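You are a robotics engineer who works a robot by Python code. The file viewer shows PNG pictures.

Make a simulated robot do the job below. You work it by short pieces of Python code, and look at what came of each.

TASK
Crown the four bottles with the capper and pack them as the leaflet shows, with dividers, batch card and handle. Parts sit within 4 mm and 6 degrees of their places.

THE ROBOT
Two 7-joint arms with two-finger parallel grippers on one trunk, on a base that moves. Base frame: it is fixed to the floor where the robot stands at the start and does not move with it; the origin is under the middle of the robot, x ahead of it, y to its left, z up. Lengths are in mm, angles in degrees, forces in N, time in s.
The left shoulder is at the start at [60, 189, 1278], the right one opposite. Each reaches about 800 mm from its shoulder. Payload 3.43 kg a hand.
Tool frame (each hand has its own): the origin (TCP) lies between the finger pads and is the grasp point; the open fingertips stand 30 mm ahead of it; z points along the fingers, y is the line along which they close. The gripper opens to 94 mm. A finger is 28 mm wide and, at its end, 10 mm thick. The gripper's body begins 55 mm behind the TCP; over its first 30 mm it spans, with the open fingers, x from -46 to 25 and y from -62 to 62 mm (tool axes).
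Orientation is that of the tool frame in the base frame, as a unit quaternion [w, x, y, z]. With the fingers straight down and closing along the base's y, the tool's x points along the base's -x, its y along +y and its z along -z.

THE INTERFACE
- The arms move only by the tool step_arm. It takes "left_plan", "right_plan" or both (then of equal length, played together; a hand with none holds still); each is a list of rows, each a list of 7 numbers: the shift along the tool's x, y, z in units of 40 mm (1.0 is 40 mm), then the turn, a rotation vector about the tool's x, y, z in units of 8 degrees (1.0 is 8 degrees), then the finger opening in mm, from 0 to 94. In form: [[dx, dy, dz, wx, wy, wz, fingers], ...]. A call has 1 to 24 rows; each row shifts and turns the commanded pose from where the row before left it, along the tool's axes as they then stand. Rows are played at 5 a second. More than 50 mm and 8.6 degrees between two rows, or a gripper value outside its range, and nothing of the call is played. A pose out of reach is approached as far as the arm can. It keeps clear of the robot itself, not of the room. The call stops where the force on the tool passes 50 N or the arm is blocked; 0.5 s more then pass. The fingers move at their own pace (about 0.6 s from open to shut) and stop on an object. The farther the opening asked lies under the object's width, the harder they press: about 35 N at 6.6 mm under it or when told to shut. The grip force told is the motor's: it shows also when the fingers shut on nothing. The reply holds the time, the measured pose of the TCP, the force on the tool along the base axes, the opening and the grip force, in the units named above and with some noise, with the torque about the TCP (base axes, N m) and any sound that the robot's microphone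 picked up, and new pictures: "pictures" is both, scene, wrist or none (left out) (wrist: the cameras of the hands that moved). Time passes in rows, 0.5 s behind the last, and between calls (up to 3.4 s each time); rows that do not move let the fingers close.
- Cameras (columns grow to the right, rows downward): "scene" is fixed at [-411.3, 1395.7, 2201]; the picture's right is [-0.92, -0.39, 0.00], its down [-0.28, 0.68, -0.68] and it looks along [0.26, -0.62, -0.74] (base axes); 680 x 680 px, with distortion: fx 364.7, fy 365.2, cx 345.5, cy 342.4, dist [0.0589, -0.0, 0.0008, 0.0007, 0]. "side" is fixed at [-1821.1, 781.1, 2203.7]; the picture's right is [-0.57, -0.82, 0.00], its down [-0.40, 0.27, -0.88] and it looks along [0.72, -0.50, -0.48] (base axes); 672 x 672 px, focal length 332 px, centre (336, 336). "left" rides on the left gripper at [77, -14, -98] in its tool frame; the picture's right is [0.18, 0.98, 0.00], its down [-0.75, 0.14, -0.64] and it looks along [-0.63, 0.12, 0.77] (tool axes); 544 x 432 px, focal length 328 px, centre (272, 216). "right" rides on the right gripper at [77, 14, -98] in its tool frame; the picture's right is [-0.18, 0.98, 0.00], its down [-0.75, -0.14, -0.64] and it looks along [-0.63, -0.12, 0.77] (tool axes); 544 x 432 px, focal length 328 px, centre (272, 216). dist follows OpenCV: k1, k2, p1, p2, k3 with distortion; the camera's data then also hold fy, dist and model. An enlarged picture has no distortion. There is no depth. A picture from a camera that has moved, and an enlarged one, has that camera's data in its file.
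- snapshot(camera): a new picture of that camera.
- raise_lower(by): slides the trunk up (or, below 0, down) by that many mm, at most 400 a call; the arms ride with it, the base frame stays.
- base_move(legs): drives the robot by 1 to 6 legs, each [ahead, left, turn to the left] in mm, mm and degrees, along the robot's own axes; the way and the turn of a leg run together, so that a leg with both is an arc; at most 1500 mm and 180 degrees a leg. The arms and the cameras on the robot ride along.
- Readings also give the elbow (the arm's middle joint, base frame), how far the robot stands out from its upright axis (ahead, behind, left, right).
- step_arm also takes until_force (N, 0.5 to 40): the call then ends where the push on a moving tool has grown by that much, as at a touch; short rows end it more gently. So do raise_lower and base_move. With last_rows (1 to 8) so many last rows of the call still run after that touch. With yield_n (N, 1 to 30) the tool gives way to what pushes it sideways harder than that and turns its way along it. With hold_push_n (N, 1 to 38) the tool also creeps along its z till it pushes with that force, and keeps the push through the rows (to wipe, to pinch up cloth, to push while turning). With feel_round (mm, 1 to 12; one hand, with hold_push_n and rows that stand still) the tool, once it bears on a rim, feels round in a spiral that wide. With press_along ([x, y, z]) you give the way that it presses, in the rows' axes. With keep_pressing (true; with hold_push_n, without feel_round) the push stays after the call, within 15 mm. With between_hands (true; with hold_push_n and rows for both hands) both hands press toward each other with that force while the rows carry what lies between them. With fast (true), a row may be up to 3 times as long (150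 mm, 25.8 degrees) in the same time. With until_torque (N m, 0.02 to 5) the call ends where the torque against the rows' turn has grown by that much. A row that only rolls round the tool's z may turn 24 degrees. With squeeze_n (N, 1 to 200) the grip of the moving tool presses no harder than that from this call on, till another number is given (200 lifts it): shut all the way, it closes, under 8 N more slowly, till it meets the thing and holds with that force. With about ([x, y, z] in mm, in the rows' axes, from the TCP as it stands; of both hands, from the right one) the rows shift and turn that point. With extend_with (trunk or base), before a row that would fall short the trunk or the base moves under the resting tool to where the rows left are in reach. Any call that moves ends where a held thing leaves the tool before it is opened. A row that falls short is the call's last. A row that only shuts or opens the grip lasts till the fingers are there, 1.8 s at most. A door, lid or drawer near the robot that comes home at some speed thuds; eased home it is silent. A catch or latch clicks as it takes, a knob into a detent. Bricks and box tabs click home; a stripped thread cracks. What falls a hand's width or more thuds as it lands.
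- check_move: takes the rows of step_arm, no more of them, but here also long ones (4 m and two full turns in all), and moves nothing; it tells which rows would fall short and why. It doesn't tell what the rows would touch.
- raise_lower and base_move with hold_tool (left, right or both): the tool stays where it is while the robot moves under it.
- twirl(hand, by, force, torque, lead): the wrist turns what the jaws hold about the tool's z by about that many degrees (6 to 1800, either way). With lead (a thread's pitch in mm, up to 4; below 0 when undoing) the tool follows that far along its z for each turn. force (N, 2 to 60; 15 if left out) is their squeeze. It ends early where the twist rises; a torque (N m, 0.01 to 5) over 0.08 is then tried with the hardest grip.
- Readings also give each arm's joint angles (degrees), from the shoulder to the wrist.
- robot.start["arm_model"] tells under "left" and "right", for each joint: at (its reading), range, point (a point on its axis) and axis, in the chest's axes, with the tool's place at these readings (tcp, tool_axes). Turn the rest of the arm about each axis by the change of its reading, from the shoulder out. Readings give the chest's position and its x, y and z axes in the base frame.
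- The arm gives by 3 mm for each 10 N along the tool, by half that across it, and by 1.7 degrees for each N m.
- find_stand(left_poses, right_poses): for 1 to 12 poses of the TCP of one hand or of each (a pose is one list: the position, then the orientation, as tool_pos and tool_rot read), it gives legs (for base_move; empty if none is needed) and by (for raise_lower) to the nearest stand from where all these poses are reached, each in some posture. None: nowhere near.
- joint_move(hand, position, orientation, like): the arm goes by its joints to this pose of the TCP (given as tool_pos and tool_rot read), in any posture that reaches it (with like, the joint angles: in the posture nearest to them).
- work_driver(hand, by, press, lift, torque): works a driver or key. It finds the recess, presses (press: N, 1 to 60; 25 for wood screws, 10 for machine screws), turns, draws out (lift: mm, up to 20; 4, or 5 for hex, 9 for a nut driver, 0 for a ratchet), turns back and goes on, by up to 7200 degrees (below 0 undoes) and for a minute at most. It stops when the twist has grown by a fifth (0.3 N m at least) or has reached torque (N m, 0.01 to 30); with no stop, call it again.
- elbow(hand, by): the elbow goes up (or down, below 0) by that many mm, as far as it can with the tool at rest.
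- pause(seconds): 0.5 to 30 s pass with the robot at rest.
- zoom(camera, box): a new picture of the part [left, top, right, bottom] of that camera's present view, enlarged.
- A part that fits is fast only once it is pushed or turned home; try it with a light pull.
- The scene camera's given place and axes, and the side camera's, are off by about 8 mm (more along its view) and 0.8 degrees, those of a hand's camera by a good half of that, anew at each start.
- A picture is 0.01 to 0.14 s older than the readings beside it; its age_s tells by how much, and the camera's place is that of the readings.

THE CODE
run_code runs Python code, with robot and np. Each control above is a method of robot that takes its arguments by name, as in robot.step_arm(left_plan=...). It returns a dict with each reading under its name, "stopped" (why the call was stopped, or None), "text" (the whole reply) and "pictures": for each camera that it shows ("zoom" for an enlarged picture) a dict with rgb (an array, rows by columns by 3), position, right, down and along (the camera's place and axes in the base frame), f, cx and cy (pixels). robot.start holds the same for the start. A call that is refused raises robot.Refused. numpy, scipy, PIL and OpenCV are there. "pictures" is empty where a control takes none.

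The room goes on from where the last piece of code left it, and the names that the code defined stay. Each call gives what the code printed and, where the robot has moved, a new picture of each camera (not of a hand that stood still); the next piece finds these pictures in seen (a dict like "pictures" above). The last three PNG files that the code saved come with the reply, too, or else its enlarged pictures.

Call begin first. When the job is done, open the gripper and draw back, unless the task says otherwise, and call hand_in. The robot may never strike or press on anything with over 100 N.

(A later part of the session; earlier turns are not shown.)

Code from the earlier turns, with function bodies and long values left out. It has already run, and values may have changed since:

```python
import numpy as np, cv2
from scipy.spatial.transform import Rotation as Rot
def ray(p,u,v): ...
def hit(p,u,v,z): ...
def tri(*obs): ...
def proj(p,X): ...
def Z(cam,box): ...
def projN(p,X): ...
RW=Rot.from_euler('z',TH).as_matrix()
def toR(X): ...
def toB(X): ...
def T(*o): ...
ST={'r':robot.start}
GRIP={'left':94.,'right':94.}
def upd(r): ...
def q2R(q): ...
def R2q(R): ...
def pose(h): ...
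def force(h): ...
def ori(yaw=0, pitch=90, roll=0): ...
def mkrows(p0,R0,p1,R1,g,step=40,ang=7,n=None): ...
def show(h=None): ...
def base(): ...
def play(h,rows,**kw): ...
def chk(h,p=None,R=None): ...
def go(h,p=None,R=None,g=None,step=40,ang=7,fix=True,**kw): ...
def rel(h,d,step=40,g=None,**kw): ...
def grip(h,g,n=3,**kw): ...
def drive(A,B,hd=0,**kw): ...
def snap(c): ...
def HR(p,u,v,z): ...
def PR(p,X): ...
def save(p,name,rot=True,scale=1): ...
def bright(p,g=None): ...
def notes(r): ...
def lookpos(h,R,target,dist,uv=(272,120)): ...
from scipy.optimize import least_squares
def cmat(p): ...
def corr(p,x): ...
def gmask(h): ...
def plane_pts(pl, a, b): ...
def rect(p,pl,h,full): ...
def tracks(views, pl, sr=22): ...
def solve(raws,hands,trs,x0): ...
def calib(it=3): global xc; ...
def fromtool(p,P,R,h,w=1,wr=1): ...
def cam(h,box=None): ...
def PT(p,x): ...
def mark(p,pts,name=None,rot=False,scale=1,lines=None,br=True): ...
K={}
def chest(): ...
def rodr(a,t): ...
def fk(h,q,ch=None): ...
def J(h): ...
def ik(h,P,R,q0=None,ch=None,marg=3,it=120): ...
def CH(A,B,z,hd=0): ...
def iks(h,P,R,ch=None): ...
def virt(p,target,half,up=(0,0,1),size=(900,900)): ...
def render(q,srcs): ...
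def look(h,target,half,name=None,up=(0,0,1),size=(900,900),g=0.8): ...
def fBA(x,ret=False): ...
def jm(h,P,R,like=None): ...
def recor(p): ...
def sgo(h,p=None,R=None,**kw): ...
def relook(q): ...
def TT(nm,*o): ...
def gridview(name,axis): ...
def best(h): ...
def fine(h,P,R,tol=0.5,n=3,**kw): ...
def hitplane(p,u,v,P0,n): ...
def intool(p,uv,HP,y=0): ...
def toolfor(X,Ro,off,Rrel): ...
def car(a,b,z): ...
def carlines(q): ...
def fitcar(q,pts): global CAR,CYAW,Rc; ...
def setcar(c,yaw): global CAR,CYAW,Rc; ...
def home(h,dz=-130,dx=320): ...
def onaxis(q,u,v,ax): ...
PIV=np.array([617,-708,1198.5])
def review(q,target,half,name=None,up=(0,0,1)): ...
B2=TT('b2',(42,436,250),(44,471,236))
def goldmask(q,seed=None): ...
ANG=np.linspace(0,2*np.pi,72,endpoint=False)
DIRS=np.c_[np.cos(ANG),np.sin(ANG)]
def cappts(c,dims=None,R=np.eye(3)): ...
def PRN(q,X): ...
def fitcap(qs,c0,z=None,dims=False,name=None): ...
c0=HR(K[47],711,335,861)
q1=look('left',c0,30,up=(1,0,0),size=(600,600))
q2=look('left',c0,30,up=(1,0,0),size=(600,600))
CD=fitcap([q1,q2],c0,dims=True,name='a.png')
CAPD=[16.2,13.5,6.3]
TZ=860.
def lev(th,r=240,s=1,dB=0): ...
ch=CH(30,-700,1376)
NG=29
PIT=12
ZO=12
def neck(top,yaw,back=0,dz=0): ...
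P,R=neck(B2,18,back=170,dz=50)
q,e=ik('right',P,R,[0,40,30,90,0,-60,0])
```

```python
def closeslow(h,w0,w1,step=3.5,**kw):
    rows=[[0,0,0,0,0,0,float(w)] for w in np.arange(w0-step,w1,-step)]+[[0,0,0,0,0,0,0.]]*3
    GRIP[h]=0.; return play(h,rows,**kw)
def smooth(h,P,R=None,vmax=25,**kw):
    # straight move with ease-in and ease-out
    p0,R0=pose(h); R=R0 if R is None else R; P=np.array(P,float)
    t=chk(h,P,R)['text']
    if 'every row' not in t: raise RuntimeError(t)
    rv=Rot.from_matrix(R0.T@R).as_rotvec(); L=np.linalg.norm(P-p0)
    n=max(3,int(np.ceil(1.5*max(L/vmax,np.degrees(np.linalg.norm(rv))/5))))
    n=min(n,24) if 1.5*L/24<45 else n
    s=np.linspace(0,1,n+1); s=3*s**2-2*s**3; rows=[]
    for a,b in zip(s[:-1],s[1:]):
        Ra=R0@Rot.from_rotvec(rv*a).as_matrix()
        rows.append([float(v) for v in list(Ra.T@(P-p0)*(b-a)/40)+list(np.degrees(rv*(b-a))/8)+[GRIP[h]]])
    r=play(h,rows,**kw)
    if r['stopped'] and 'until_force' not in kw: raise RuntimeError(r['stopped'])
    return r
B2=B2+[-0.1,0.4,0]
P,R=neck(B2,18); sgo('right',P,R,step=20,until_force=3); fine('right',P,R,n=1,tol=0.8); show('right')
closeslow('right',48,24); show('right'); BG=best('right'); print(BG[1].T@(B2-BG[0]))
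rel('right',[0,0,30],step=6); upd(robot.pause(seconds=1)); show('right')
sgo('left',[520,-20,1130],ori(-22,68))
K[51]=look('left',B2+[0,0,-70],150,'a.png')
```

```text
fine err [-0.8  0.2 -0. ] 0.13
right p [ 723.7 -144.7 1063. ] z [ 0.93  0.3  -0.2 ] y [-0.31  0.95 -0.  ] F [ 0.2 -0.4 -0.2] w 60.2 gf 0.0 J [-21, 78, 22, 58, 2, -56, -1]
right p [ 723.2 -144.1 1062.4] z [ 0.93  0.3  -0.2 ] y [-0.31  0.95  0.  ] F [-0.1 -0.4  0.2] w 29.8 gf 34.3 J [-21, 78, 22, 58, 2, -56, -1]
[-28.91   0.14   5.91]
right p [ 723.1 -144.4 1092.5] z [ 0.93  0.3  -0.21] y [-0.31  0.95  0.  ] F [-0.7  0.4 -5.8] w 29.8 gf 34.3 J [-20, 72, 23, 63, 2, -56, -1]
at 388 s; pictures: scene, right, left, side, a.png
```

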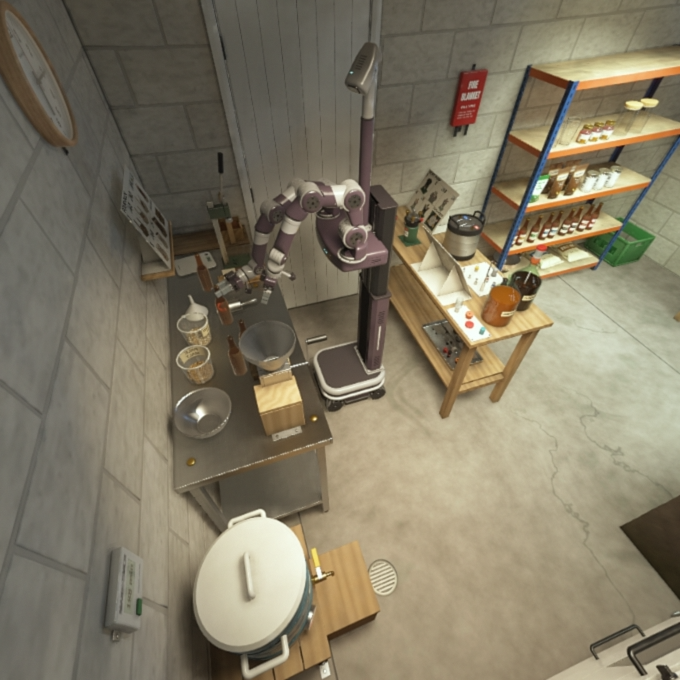

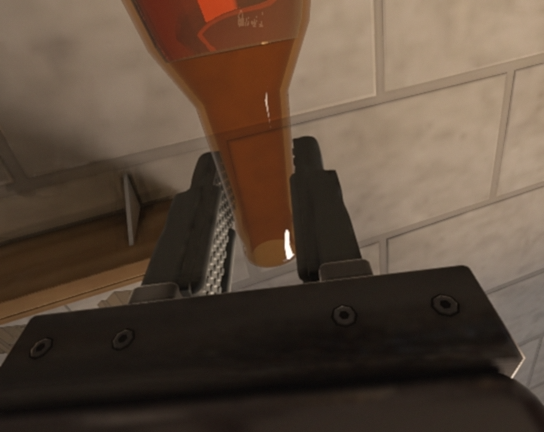

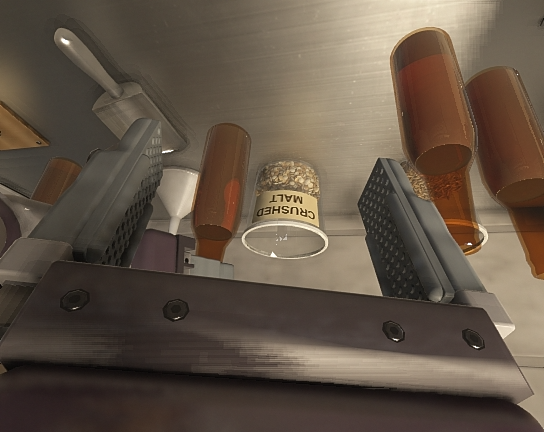

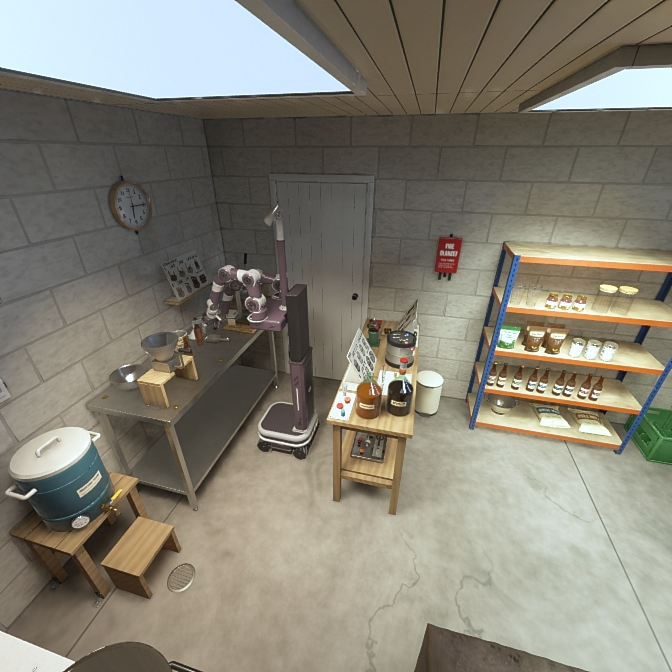

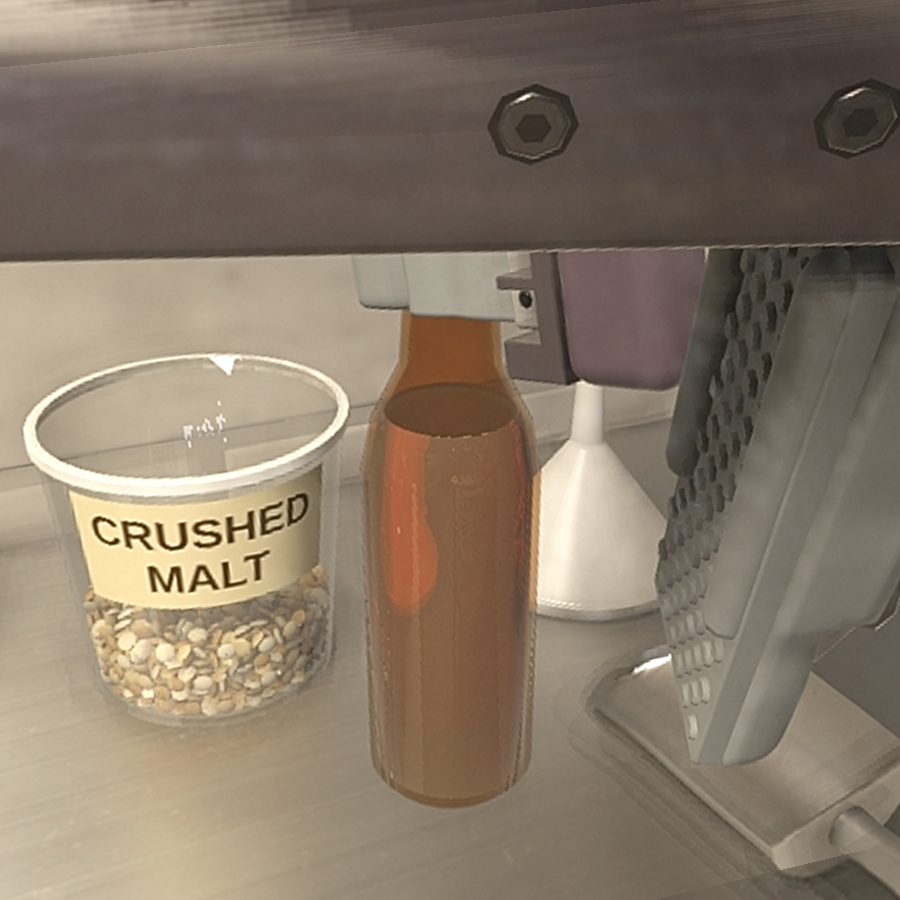

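```python
sgo('left',[450,0,1200],ori(-5,85),fix=False); home('left')
S=np.array([575,-125,1089.5])
def setdown(h,P,R,extra=5):
    smooth(h,np.array(P)+[0,0,10],R)
    r=rel(h,[0,0,-10-extra],step=2,until_force=4); print('set down at dz',(pose(h)[0]-P).round(1),force(h).round(1)); return r
def openslow(h,w1=60):
    w=ST['r'][h+'_gripper_width']; GRIP[h]=float(w1)
    return play(h,[[0,0,0,0,0,0,float(v)] for v in [w+3.5,w+7,w+12,w+20,w1,w1] if v<=w1])
P,R=neck(S,18)
smooth('right',P+[0,0,30],R); setdown('right',P,R); openslow('right'); show('right')
smooth('right',neck(S,18,back=80)[0],R)
K[52]=look('right',S-[0,0,30],50,'a.png'); mark(K[52],[PR(K[52],S),PR(K[52],S-[0,0,29]),PR(K[52],S-[0,0,70])],'a.png',br=False); show('right')
```

```text
>> stopped in row 8 (right hand): the force on the tool changed by as much as was asked; the commanded pose now lies on the row's line, as far along as the tool got | stopped in row 8 (right hand): the force on the tool changed by as much as was asked; the commanded pose now lies on the row's line, as far along as the tool got
set down at dz [ 2.  -1.1 -0.2] [ 0.4  0.2 -4.4]
right p [ 565.9 -129.7 1062.7] z [ 0.93  0.3  -0.21] y [-0.31  0.95 -0.  ] F [-1.  -0.5 -0.6] w 60.1 gf 0.0 J [-33, 62, 41, 81, 14, -82, 1]
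right p [ 488.6 -154.8 1063.9] z [ 0.93  0.3  -0.21] y [-0.31  0.95 -0.  ] F [0.7 0.5 0. ] w 60.1 gf 0.1 J [-38, 58, 50, 90, 19, -95, 6]
at 400 s; pictures: scene, right, left, side, a.png
```

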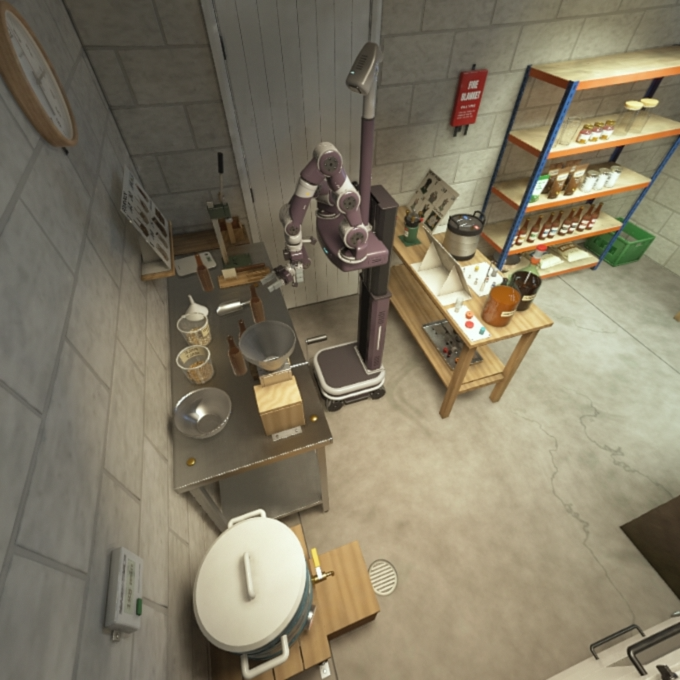

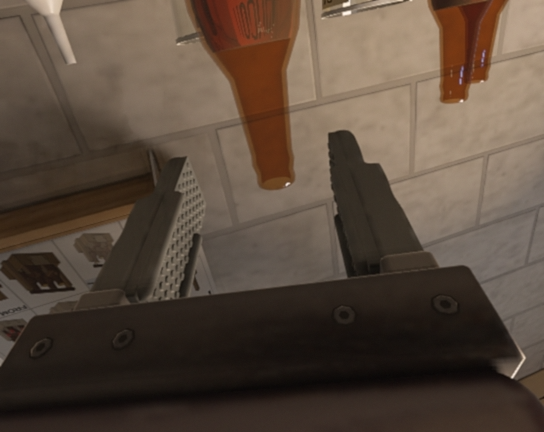

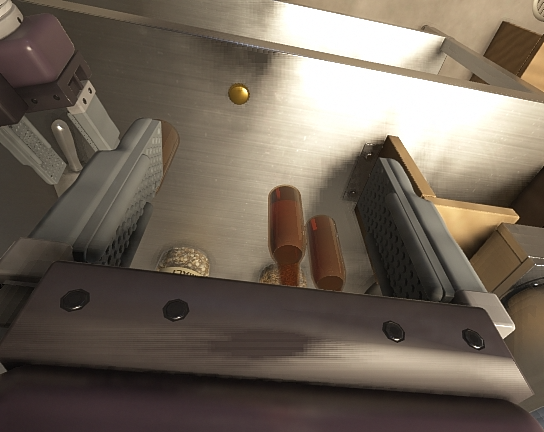

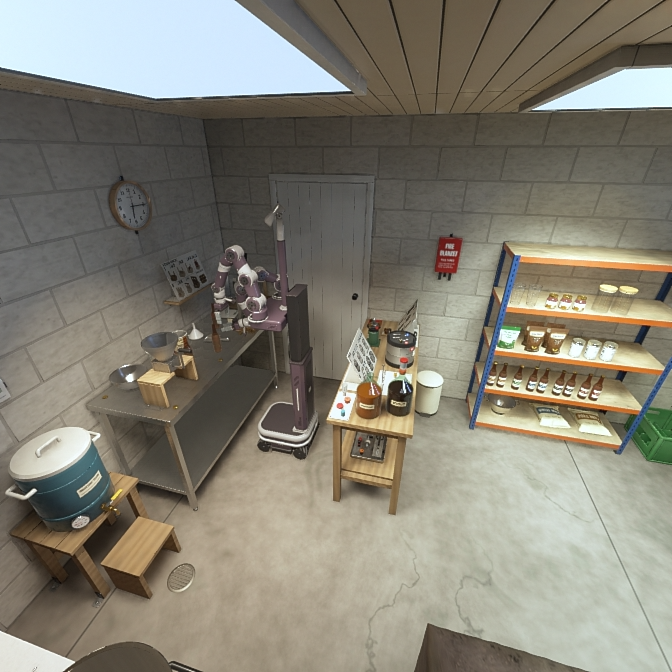

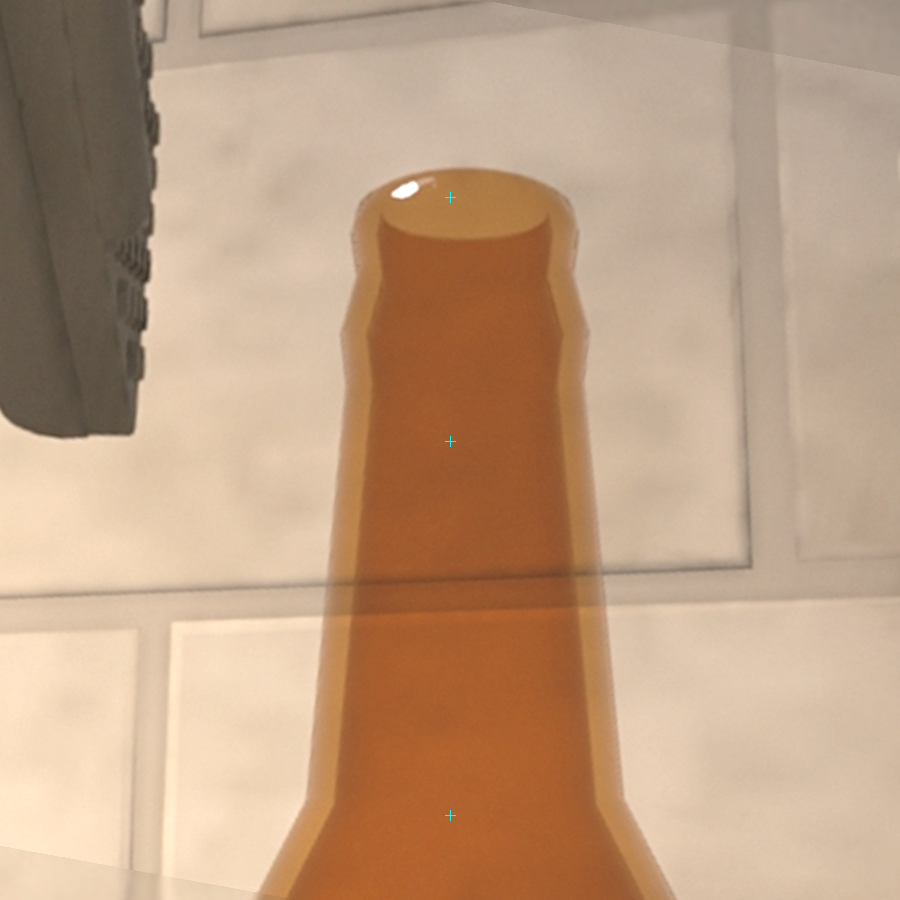

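```python
sgo('left',[470,-10,1180],ori(-45,75)); K[53]=look('left',S,30,'a.png',size=(600,600))
sgo('left',[CD[0],CD[1],1050],ori(0,90),g=46); sgo('left',[CD[0],CD[1],TZ+30+25],ori(0,90)); show('left')
q3=look('left',CD,24,up=(1,0,0),size=(600,600)); CD2=fitcap([q3],CD,z=TZ,name='b.png')
```

```text
left p [487.2 -10.8 912.5] z [-0.  0. -1.] y [0. 1. 0.] F [-0.1 -0.   0. ] w 46.0 gf 0.1 J [-4, 81, 0, 97, -3, 2, 8]
cap [487.96 -10.24 860.  ] None rms 0.26
at 407 s; pictures: scene, left, side, a.png, b.png
```

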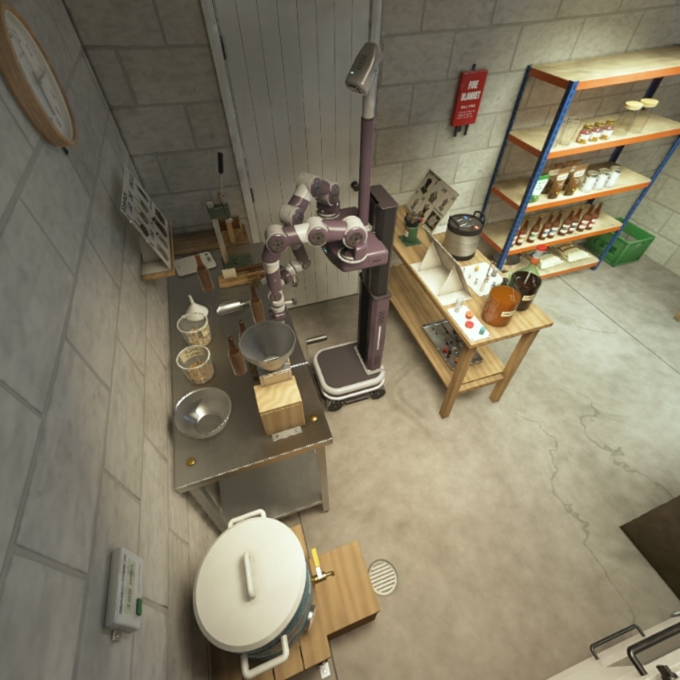

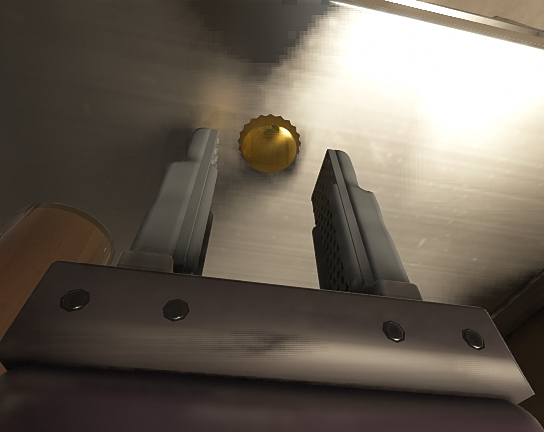

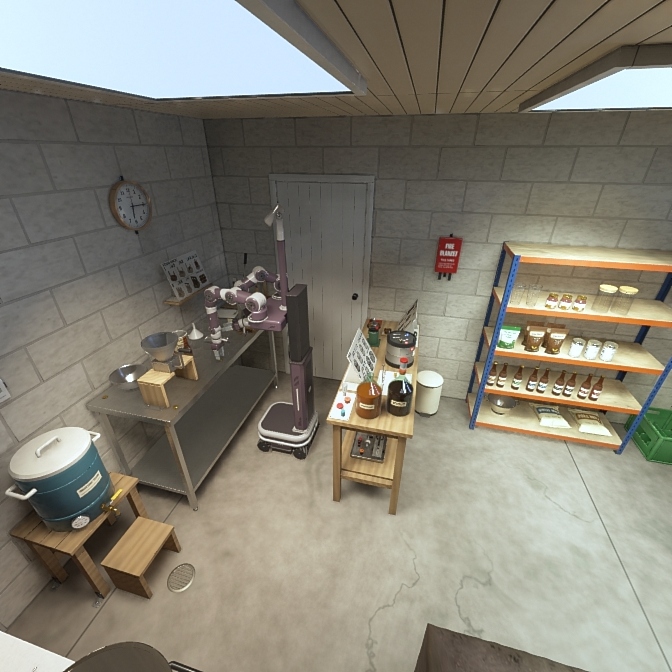

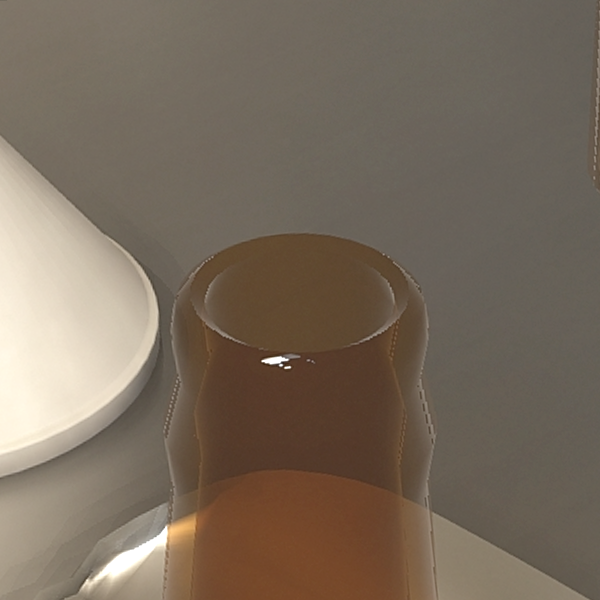

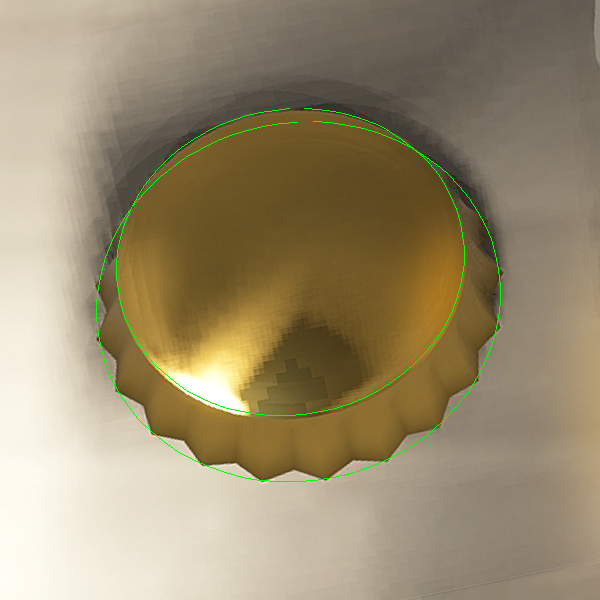

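```python
M=TT('mouth',(52,465,203),(53,299,293))
def pickcap(h,c,R,sq=12):
    p,r_=best(h); P=np.array([c[0],c[1],TZ+30+4])
    play(h,mkrows(p,r_,P,R,GRIP[h],step=12)+[[0,0,0,0,0,0,GRIP[h]]],until_force=3)
    r=rel(h,[0,0,-8],step=1.5,until_force=2.5); upd(robot.pause(seconds=0.5)); show(h); print(best(h)[0])
    f=max(0,force(h)[2]); rel(h,[0,0,0.5+0.3*f]); show(h)
    closeslow(h,GRIP[h],28,squeeze_n=sq); show(h)
    rel(h,[0,0,25],step=6); show(h)
def capinhand(h,name='b.png'):
    p,r_=best(h); c=p+r_@[0,0,30.5]; q=look(h,c,26,up=-r_[:,0],size=(700,700))
    P_=PRN(q,cappts(q['P']+q['R']@[0,0,30.5],R=q['R']@np.diag([1,-1,-1.]))); mark(q,[],name,lines=[P_[:72],P_[72:]],br=False); return q
pickcap('left',CD2,ori(0,90)); q4=capinhand('left')
```

```text
mouth [ 576.5 -126.3 1089.1] [0.1 0.1]
  >> stopped in row 5 (left hand): the force on the tool changed by as much as was asked; the commanded pose now lies on the row's line, as far along as the tool got | stopped in row 5 (left hand): the force on the tool changed by as much as was asked; the commanded pose now lies on the row's line, as far along as the tool got
left p [487.9 -12.7 890.2] z [ 0.  0. -1.] y [0. 1. 0.] F [-0.2  0.4  0.7] w 46.0 gf 0.1 J [-4, 85, 0, 92, -3, 2, 9]
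[487.78 -12.42 890.45]
left p [487.8 -12.8 890.2] z [ 0.  0. -1.] y [0. 1. 0.] F [-0.1 -0.7 -0.5] w 46.0 gf 0.1 J [-4, 85, 0, 92, -3, 2, 9]
left p [488.1 -11.2 890.2] z [-0.  0. -1.] y [-0.  1.  0.] F [-0.1  0.2  0.5] w 33.7 gf 10.5 J [-4, 85, 0, 92, 0, 2, 6]
left p [487.9 -11.1 914.7] z [-0.  0. -1.] y [-0.  1.  0.] F [-0.4 -0.6 -1. ] w 33.7 gf 10.1 J [-4, 80, 1, 96, 0, 3, 6]
at 414 s; pictures: scene, left, side, b.png
```

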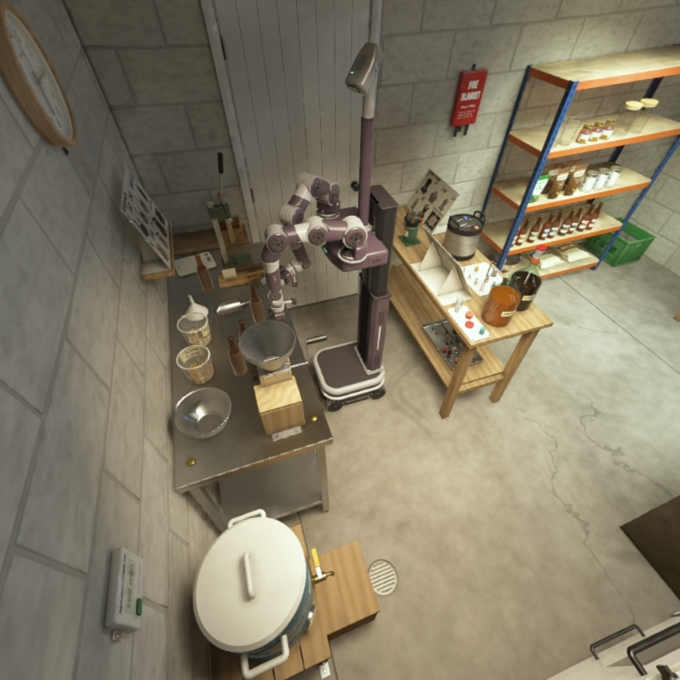

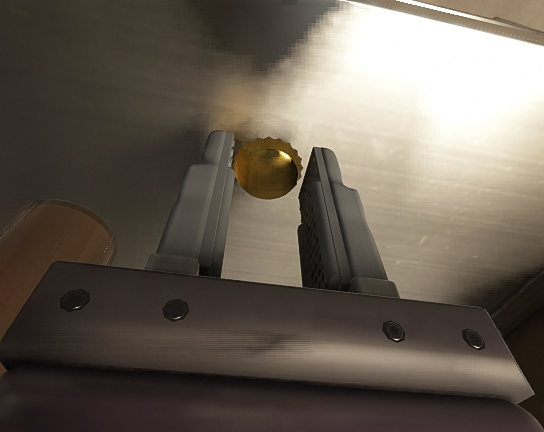

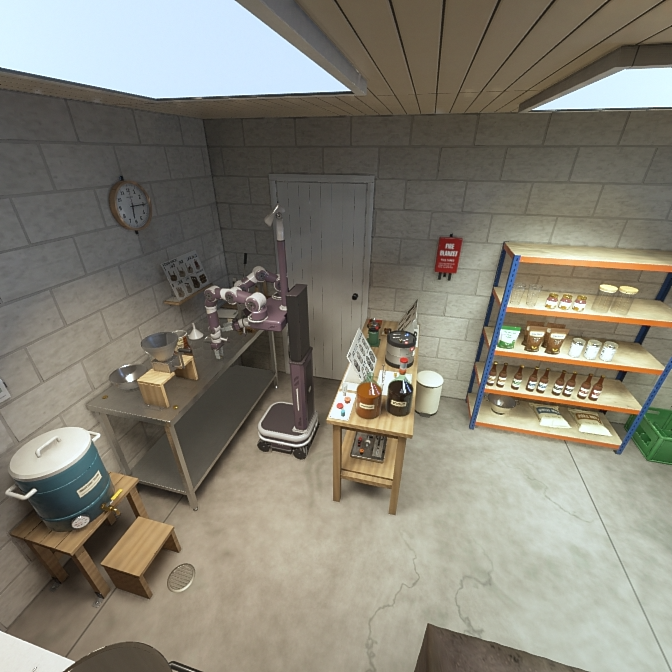

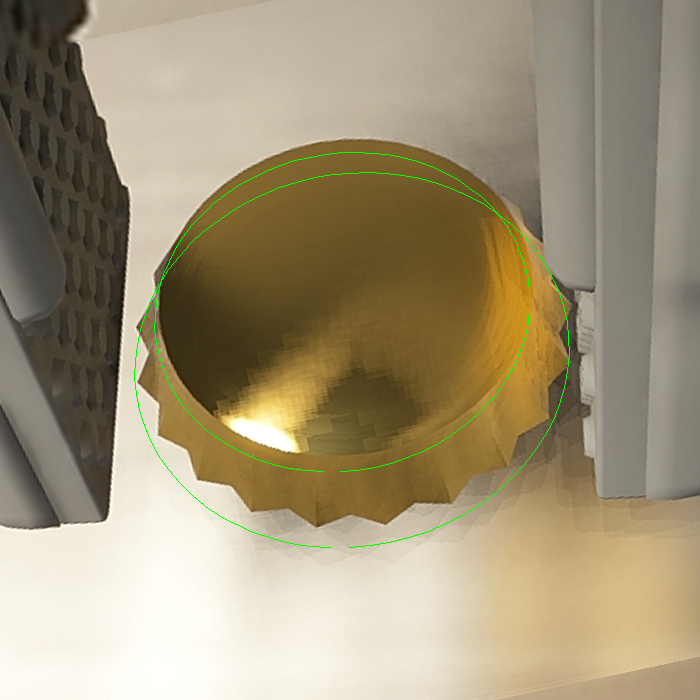

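```python
RC=ori(10,90)
smooth('left',[487,-11,1160],ori(0,90)); smooth('left',M+[0,0,60],RC)
sgo('left',M+[0,0,30.5+8],RC,step=10,until_force=2); show('left')
def capviews(M,dz=8):
    qa=look('left',M+[0,0,dz/2],26,up=(1,0,0),size=(700,700)); qb=look('right',M+[0,0,dz/2],26,size=(700,700))
    ims=[]
    for q in (qa,qb):
        P_=PRN(q,cappts(M+[0,0,dz])); L=[P_[:72],P_[72:],PRN(q,M+np.c_[11*DIRS,np.zeros(72)])]
        ims.append(mark(q,[],lines=L,br=False))
    save(np.hstack(ims),'a.png',False); return qa,qb
qa,qb=capviews(M)
```

```text
left p [ 576.2 -124.2 1126.4] z [-0.   -0.01 -1.  ] y [-0.17  0.98 -0.01] F [0.5 0.6 0.3] w 33.7 gf 10.5 J [-17, 59, -7, 91, 0, 37, 27]
at 422 s; pictures: scene, left, side, a.png
```

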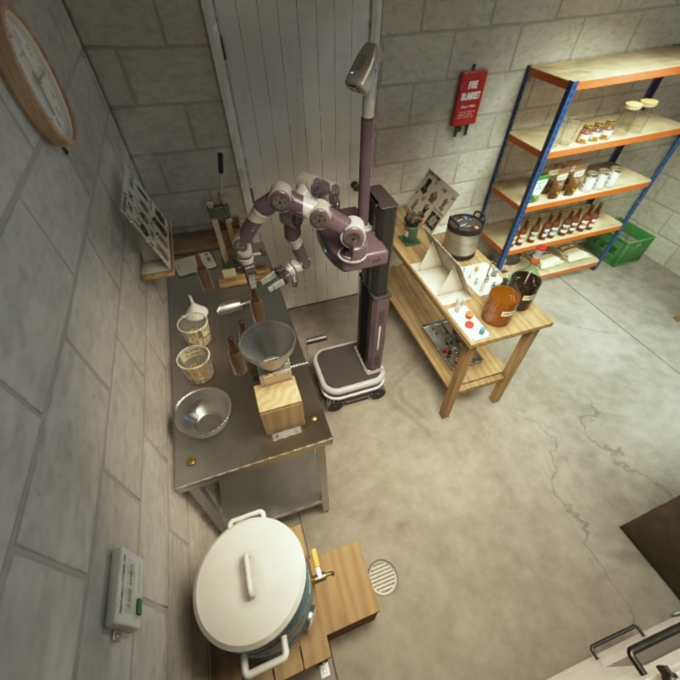

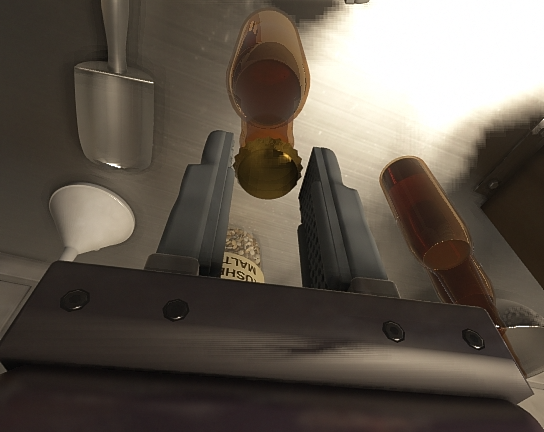

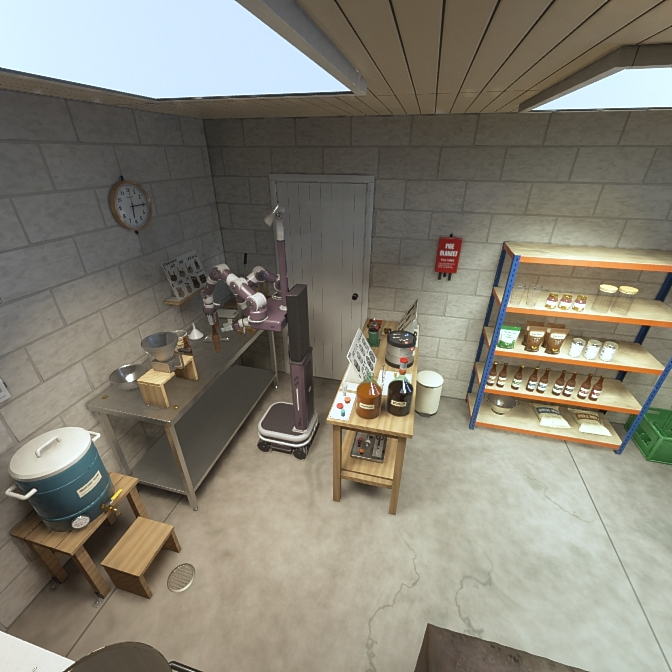

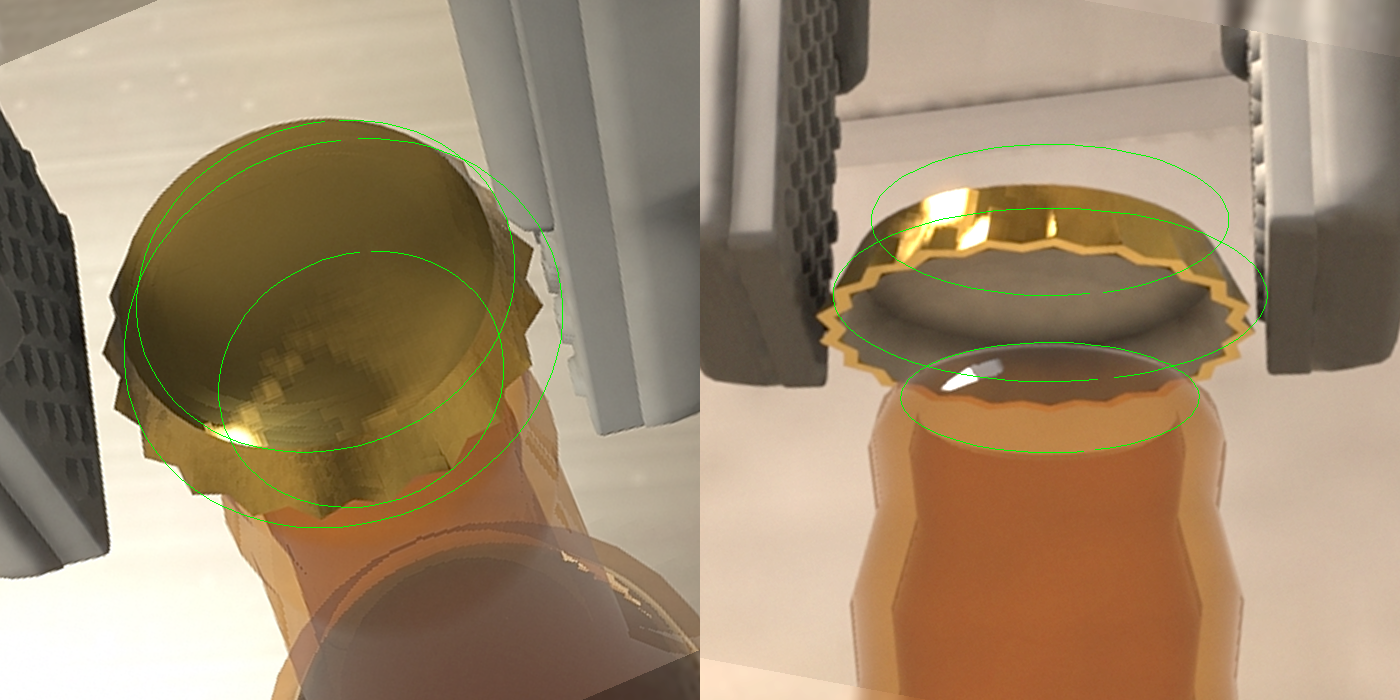

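```python
X,e=T((qa,323,327),(qb,336,325)); print(X-M,e)
d=M-X; rel('left',[d[0],d[1],0])
qa,qb=capviews(M,X[2]-M[2]); show('left')
```

```text
[0.76 1.41 6.48] [0.15 0.15]
left p [ 574.8 -126.1 1127. ] z [-0.   -0.01 -1.  ] y [-0.17  0.98 -0.01] F [-0.2  0.4 -0.5] w 33.7 gf 10.2 J [-17, 59, -7, 91, 0, 37, 28]
at 423 s; pictures: scene, side, a.png
```

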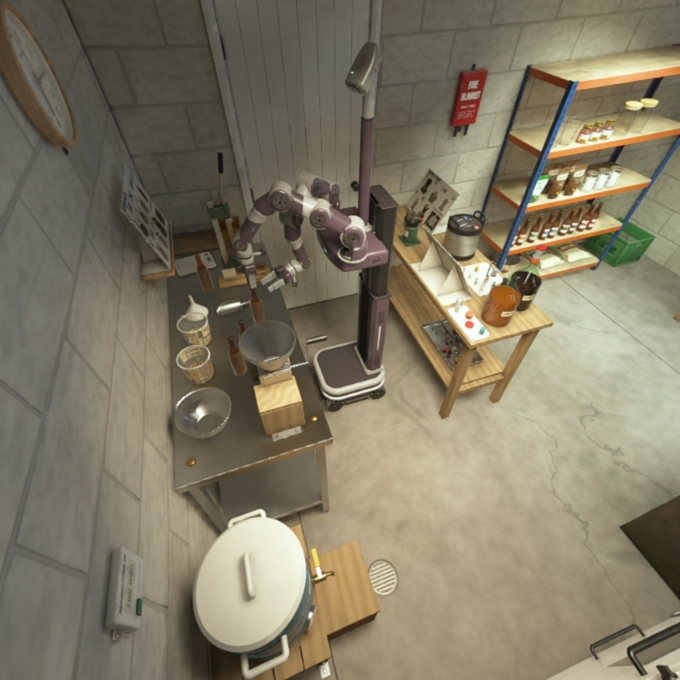

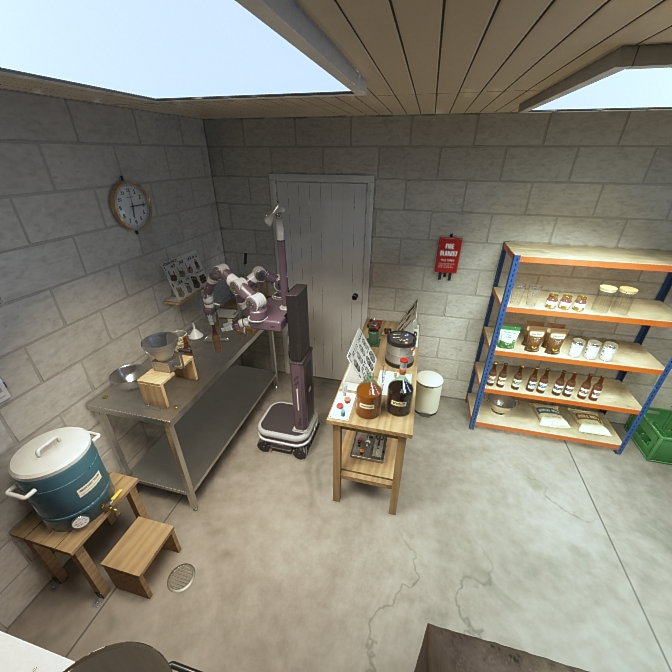

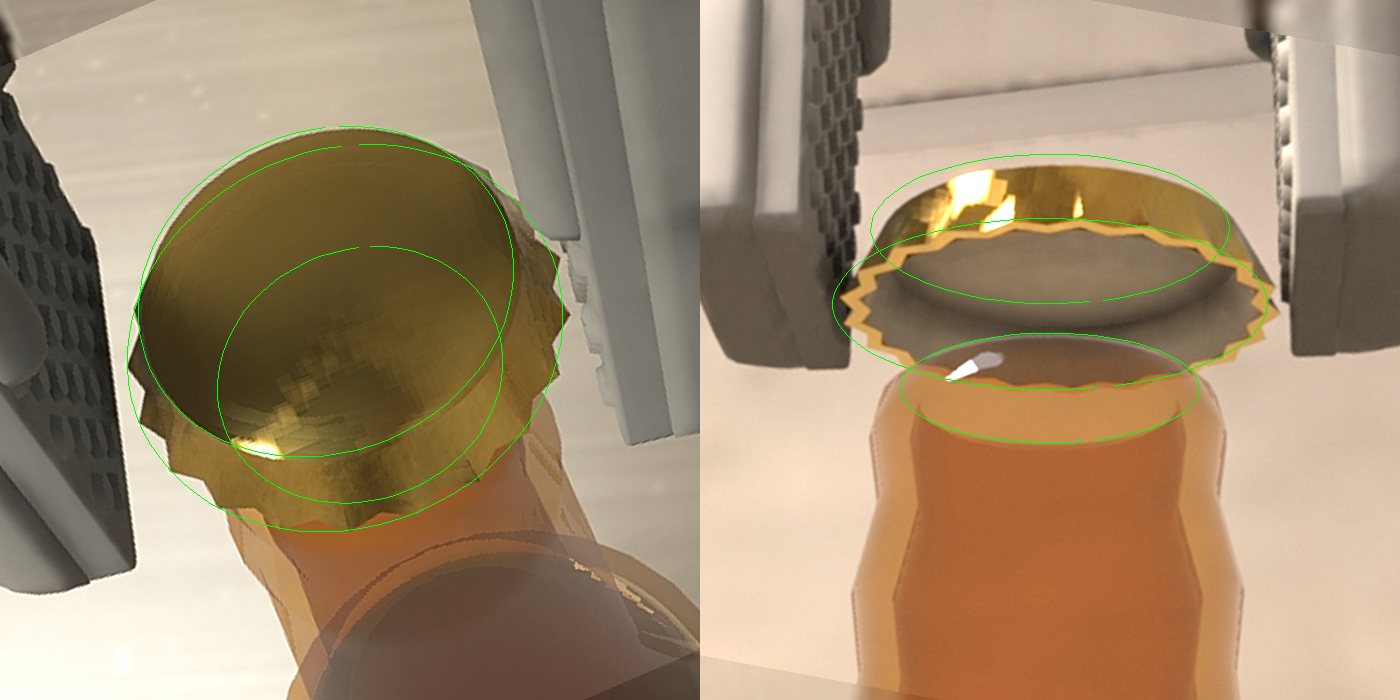

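```python
rel('left',[-0.2,0.6,0]); z0=pose('left')[0][2]
r=rel('left',[0,0,-13],step=1.3,until_force=2); show('left'); print(pose('left')[0][2]-z0)
qa,qb=capviews(M,-5)
```

```text
>> stopped in row 10 (left hand): the force on the tool changed by as much as was asked; the commanded pose now lies on the row's line, as far along as the tool got | stopped in row 10 (left hand): the force on the tool changed by as much as was asked; the commanded pose now lies on the row's line, as far along as the tool got
left p [ 575.8 -126.3 1115. ] z [-0.   -0.01 -1.  ] y [-0.17  0.98 -0.01] F [-0.6  0.1 -0.6] w 33.7 gf 10.3 J [-17, 60, -7, 90, 0, 36, 28]
-12.900000000000091
at 426 s; pictures: scene, left, side, a.png
```

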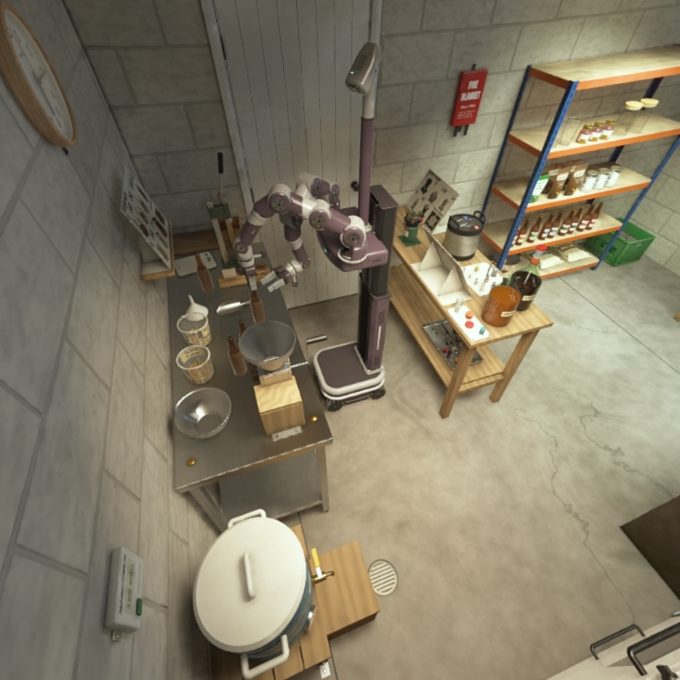

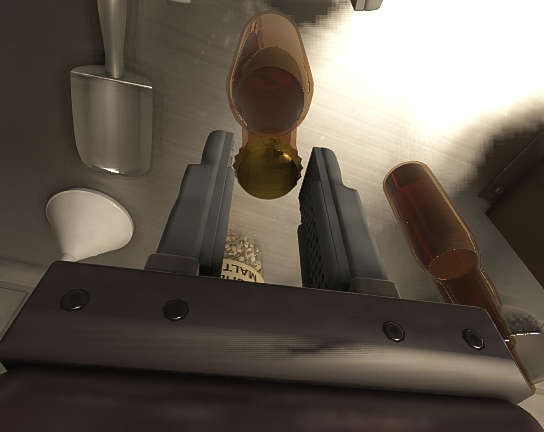

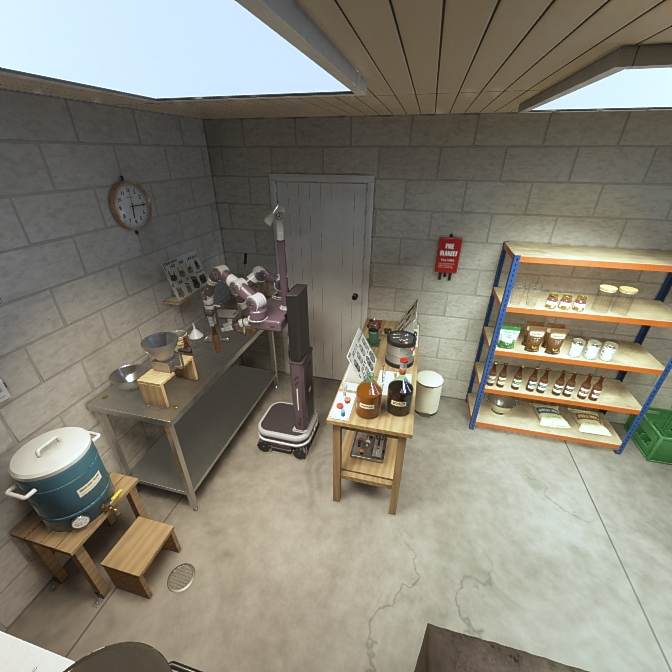

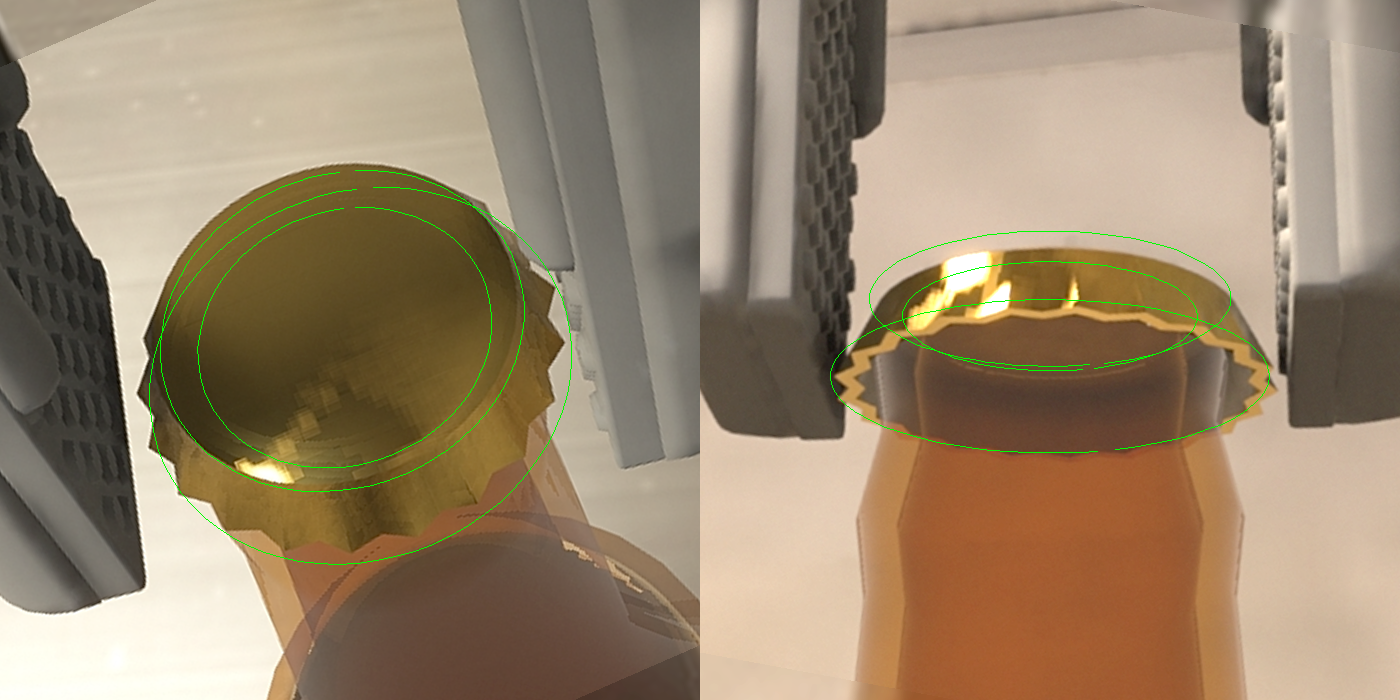

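```python
openslow('left',50); rel('left',[0,0,70],step=12); show('left')
qa,qb=capviews(M,-5)
sgo('left',[470,-10,1220],ori(0,90),fix=False); home('left')
```

```text
left p [ 575.  -126.3 1185. ] z [-0.01 -0.01 -1.  ] y [-0.17  0.98 -0.01] F [ 0.2  0.1 -0.1] w 50.3 gf 0.1 J [-17, 52, -9, 92, 0, 44, 27]
at 432 s; pictures: scene, left, side, a.png
```

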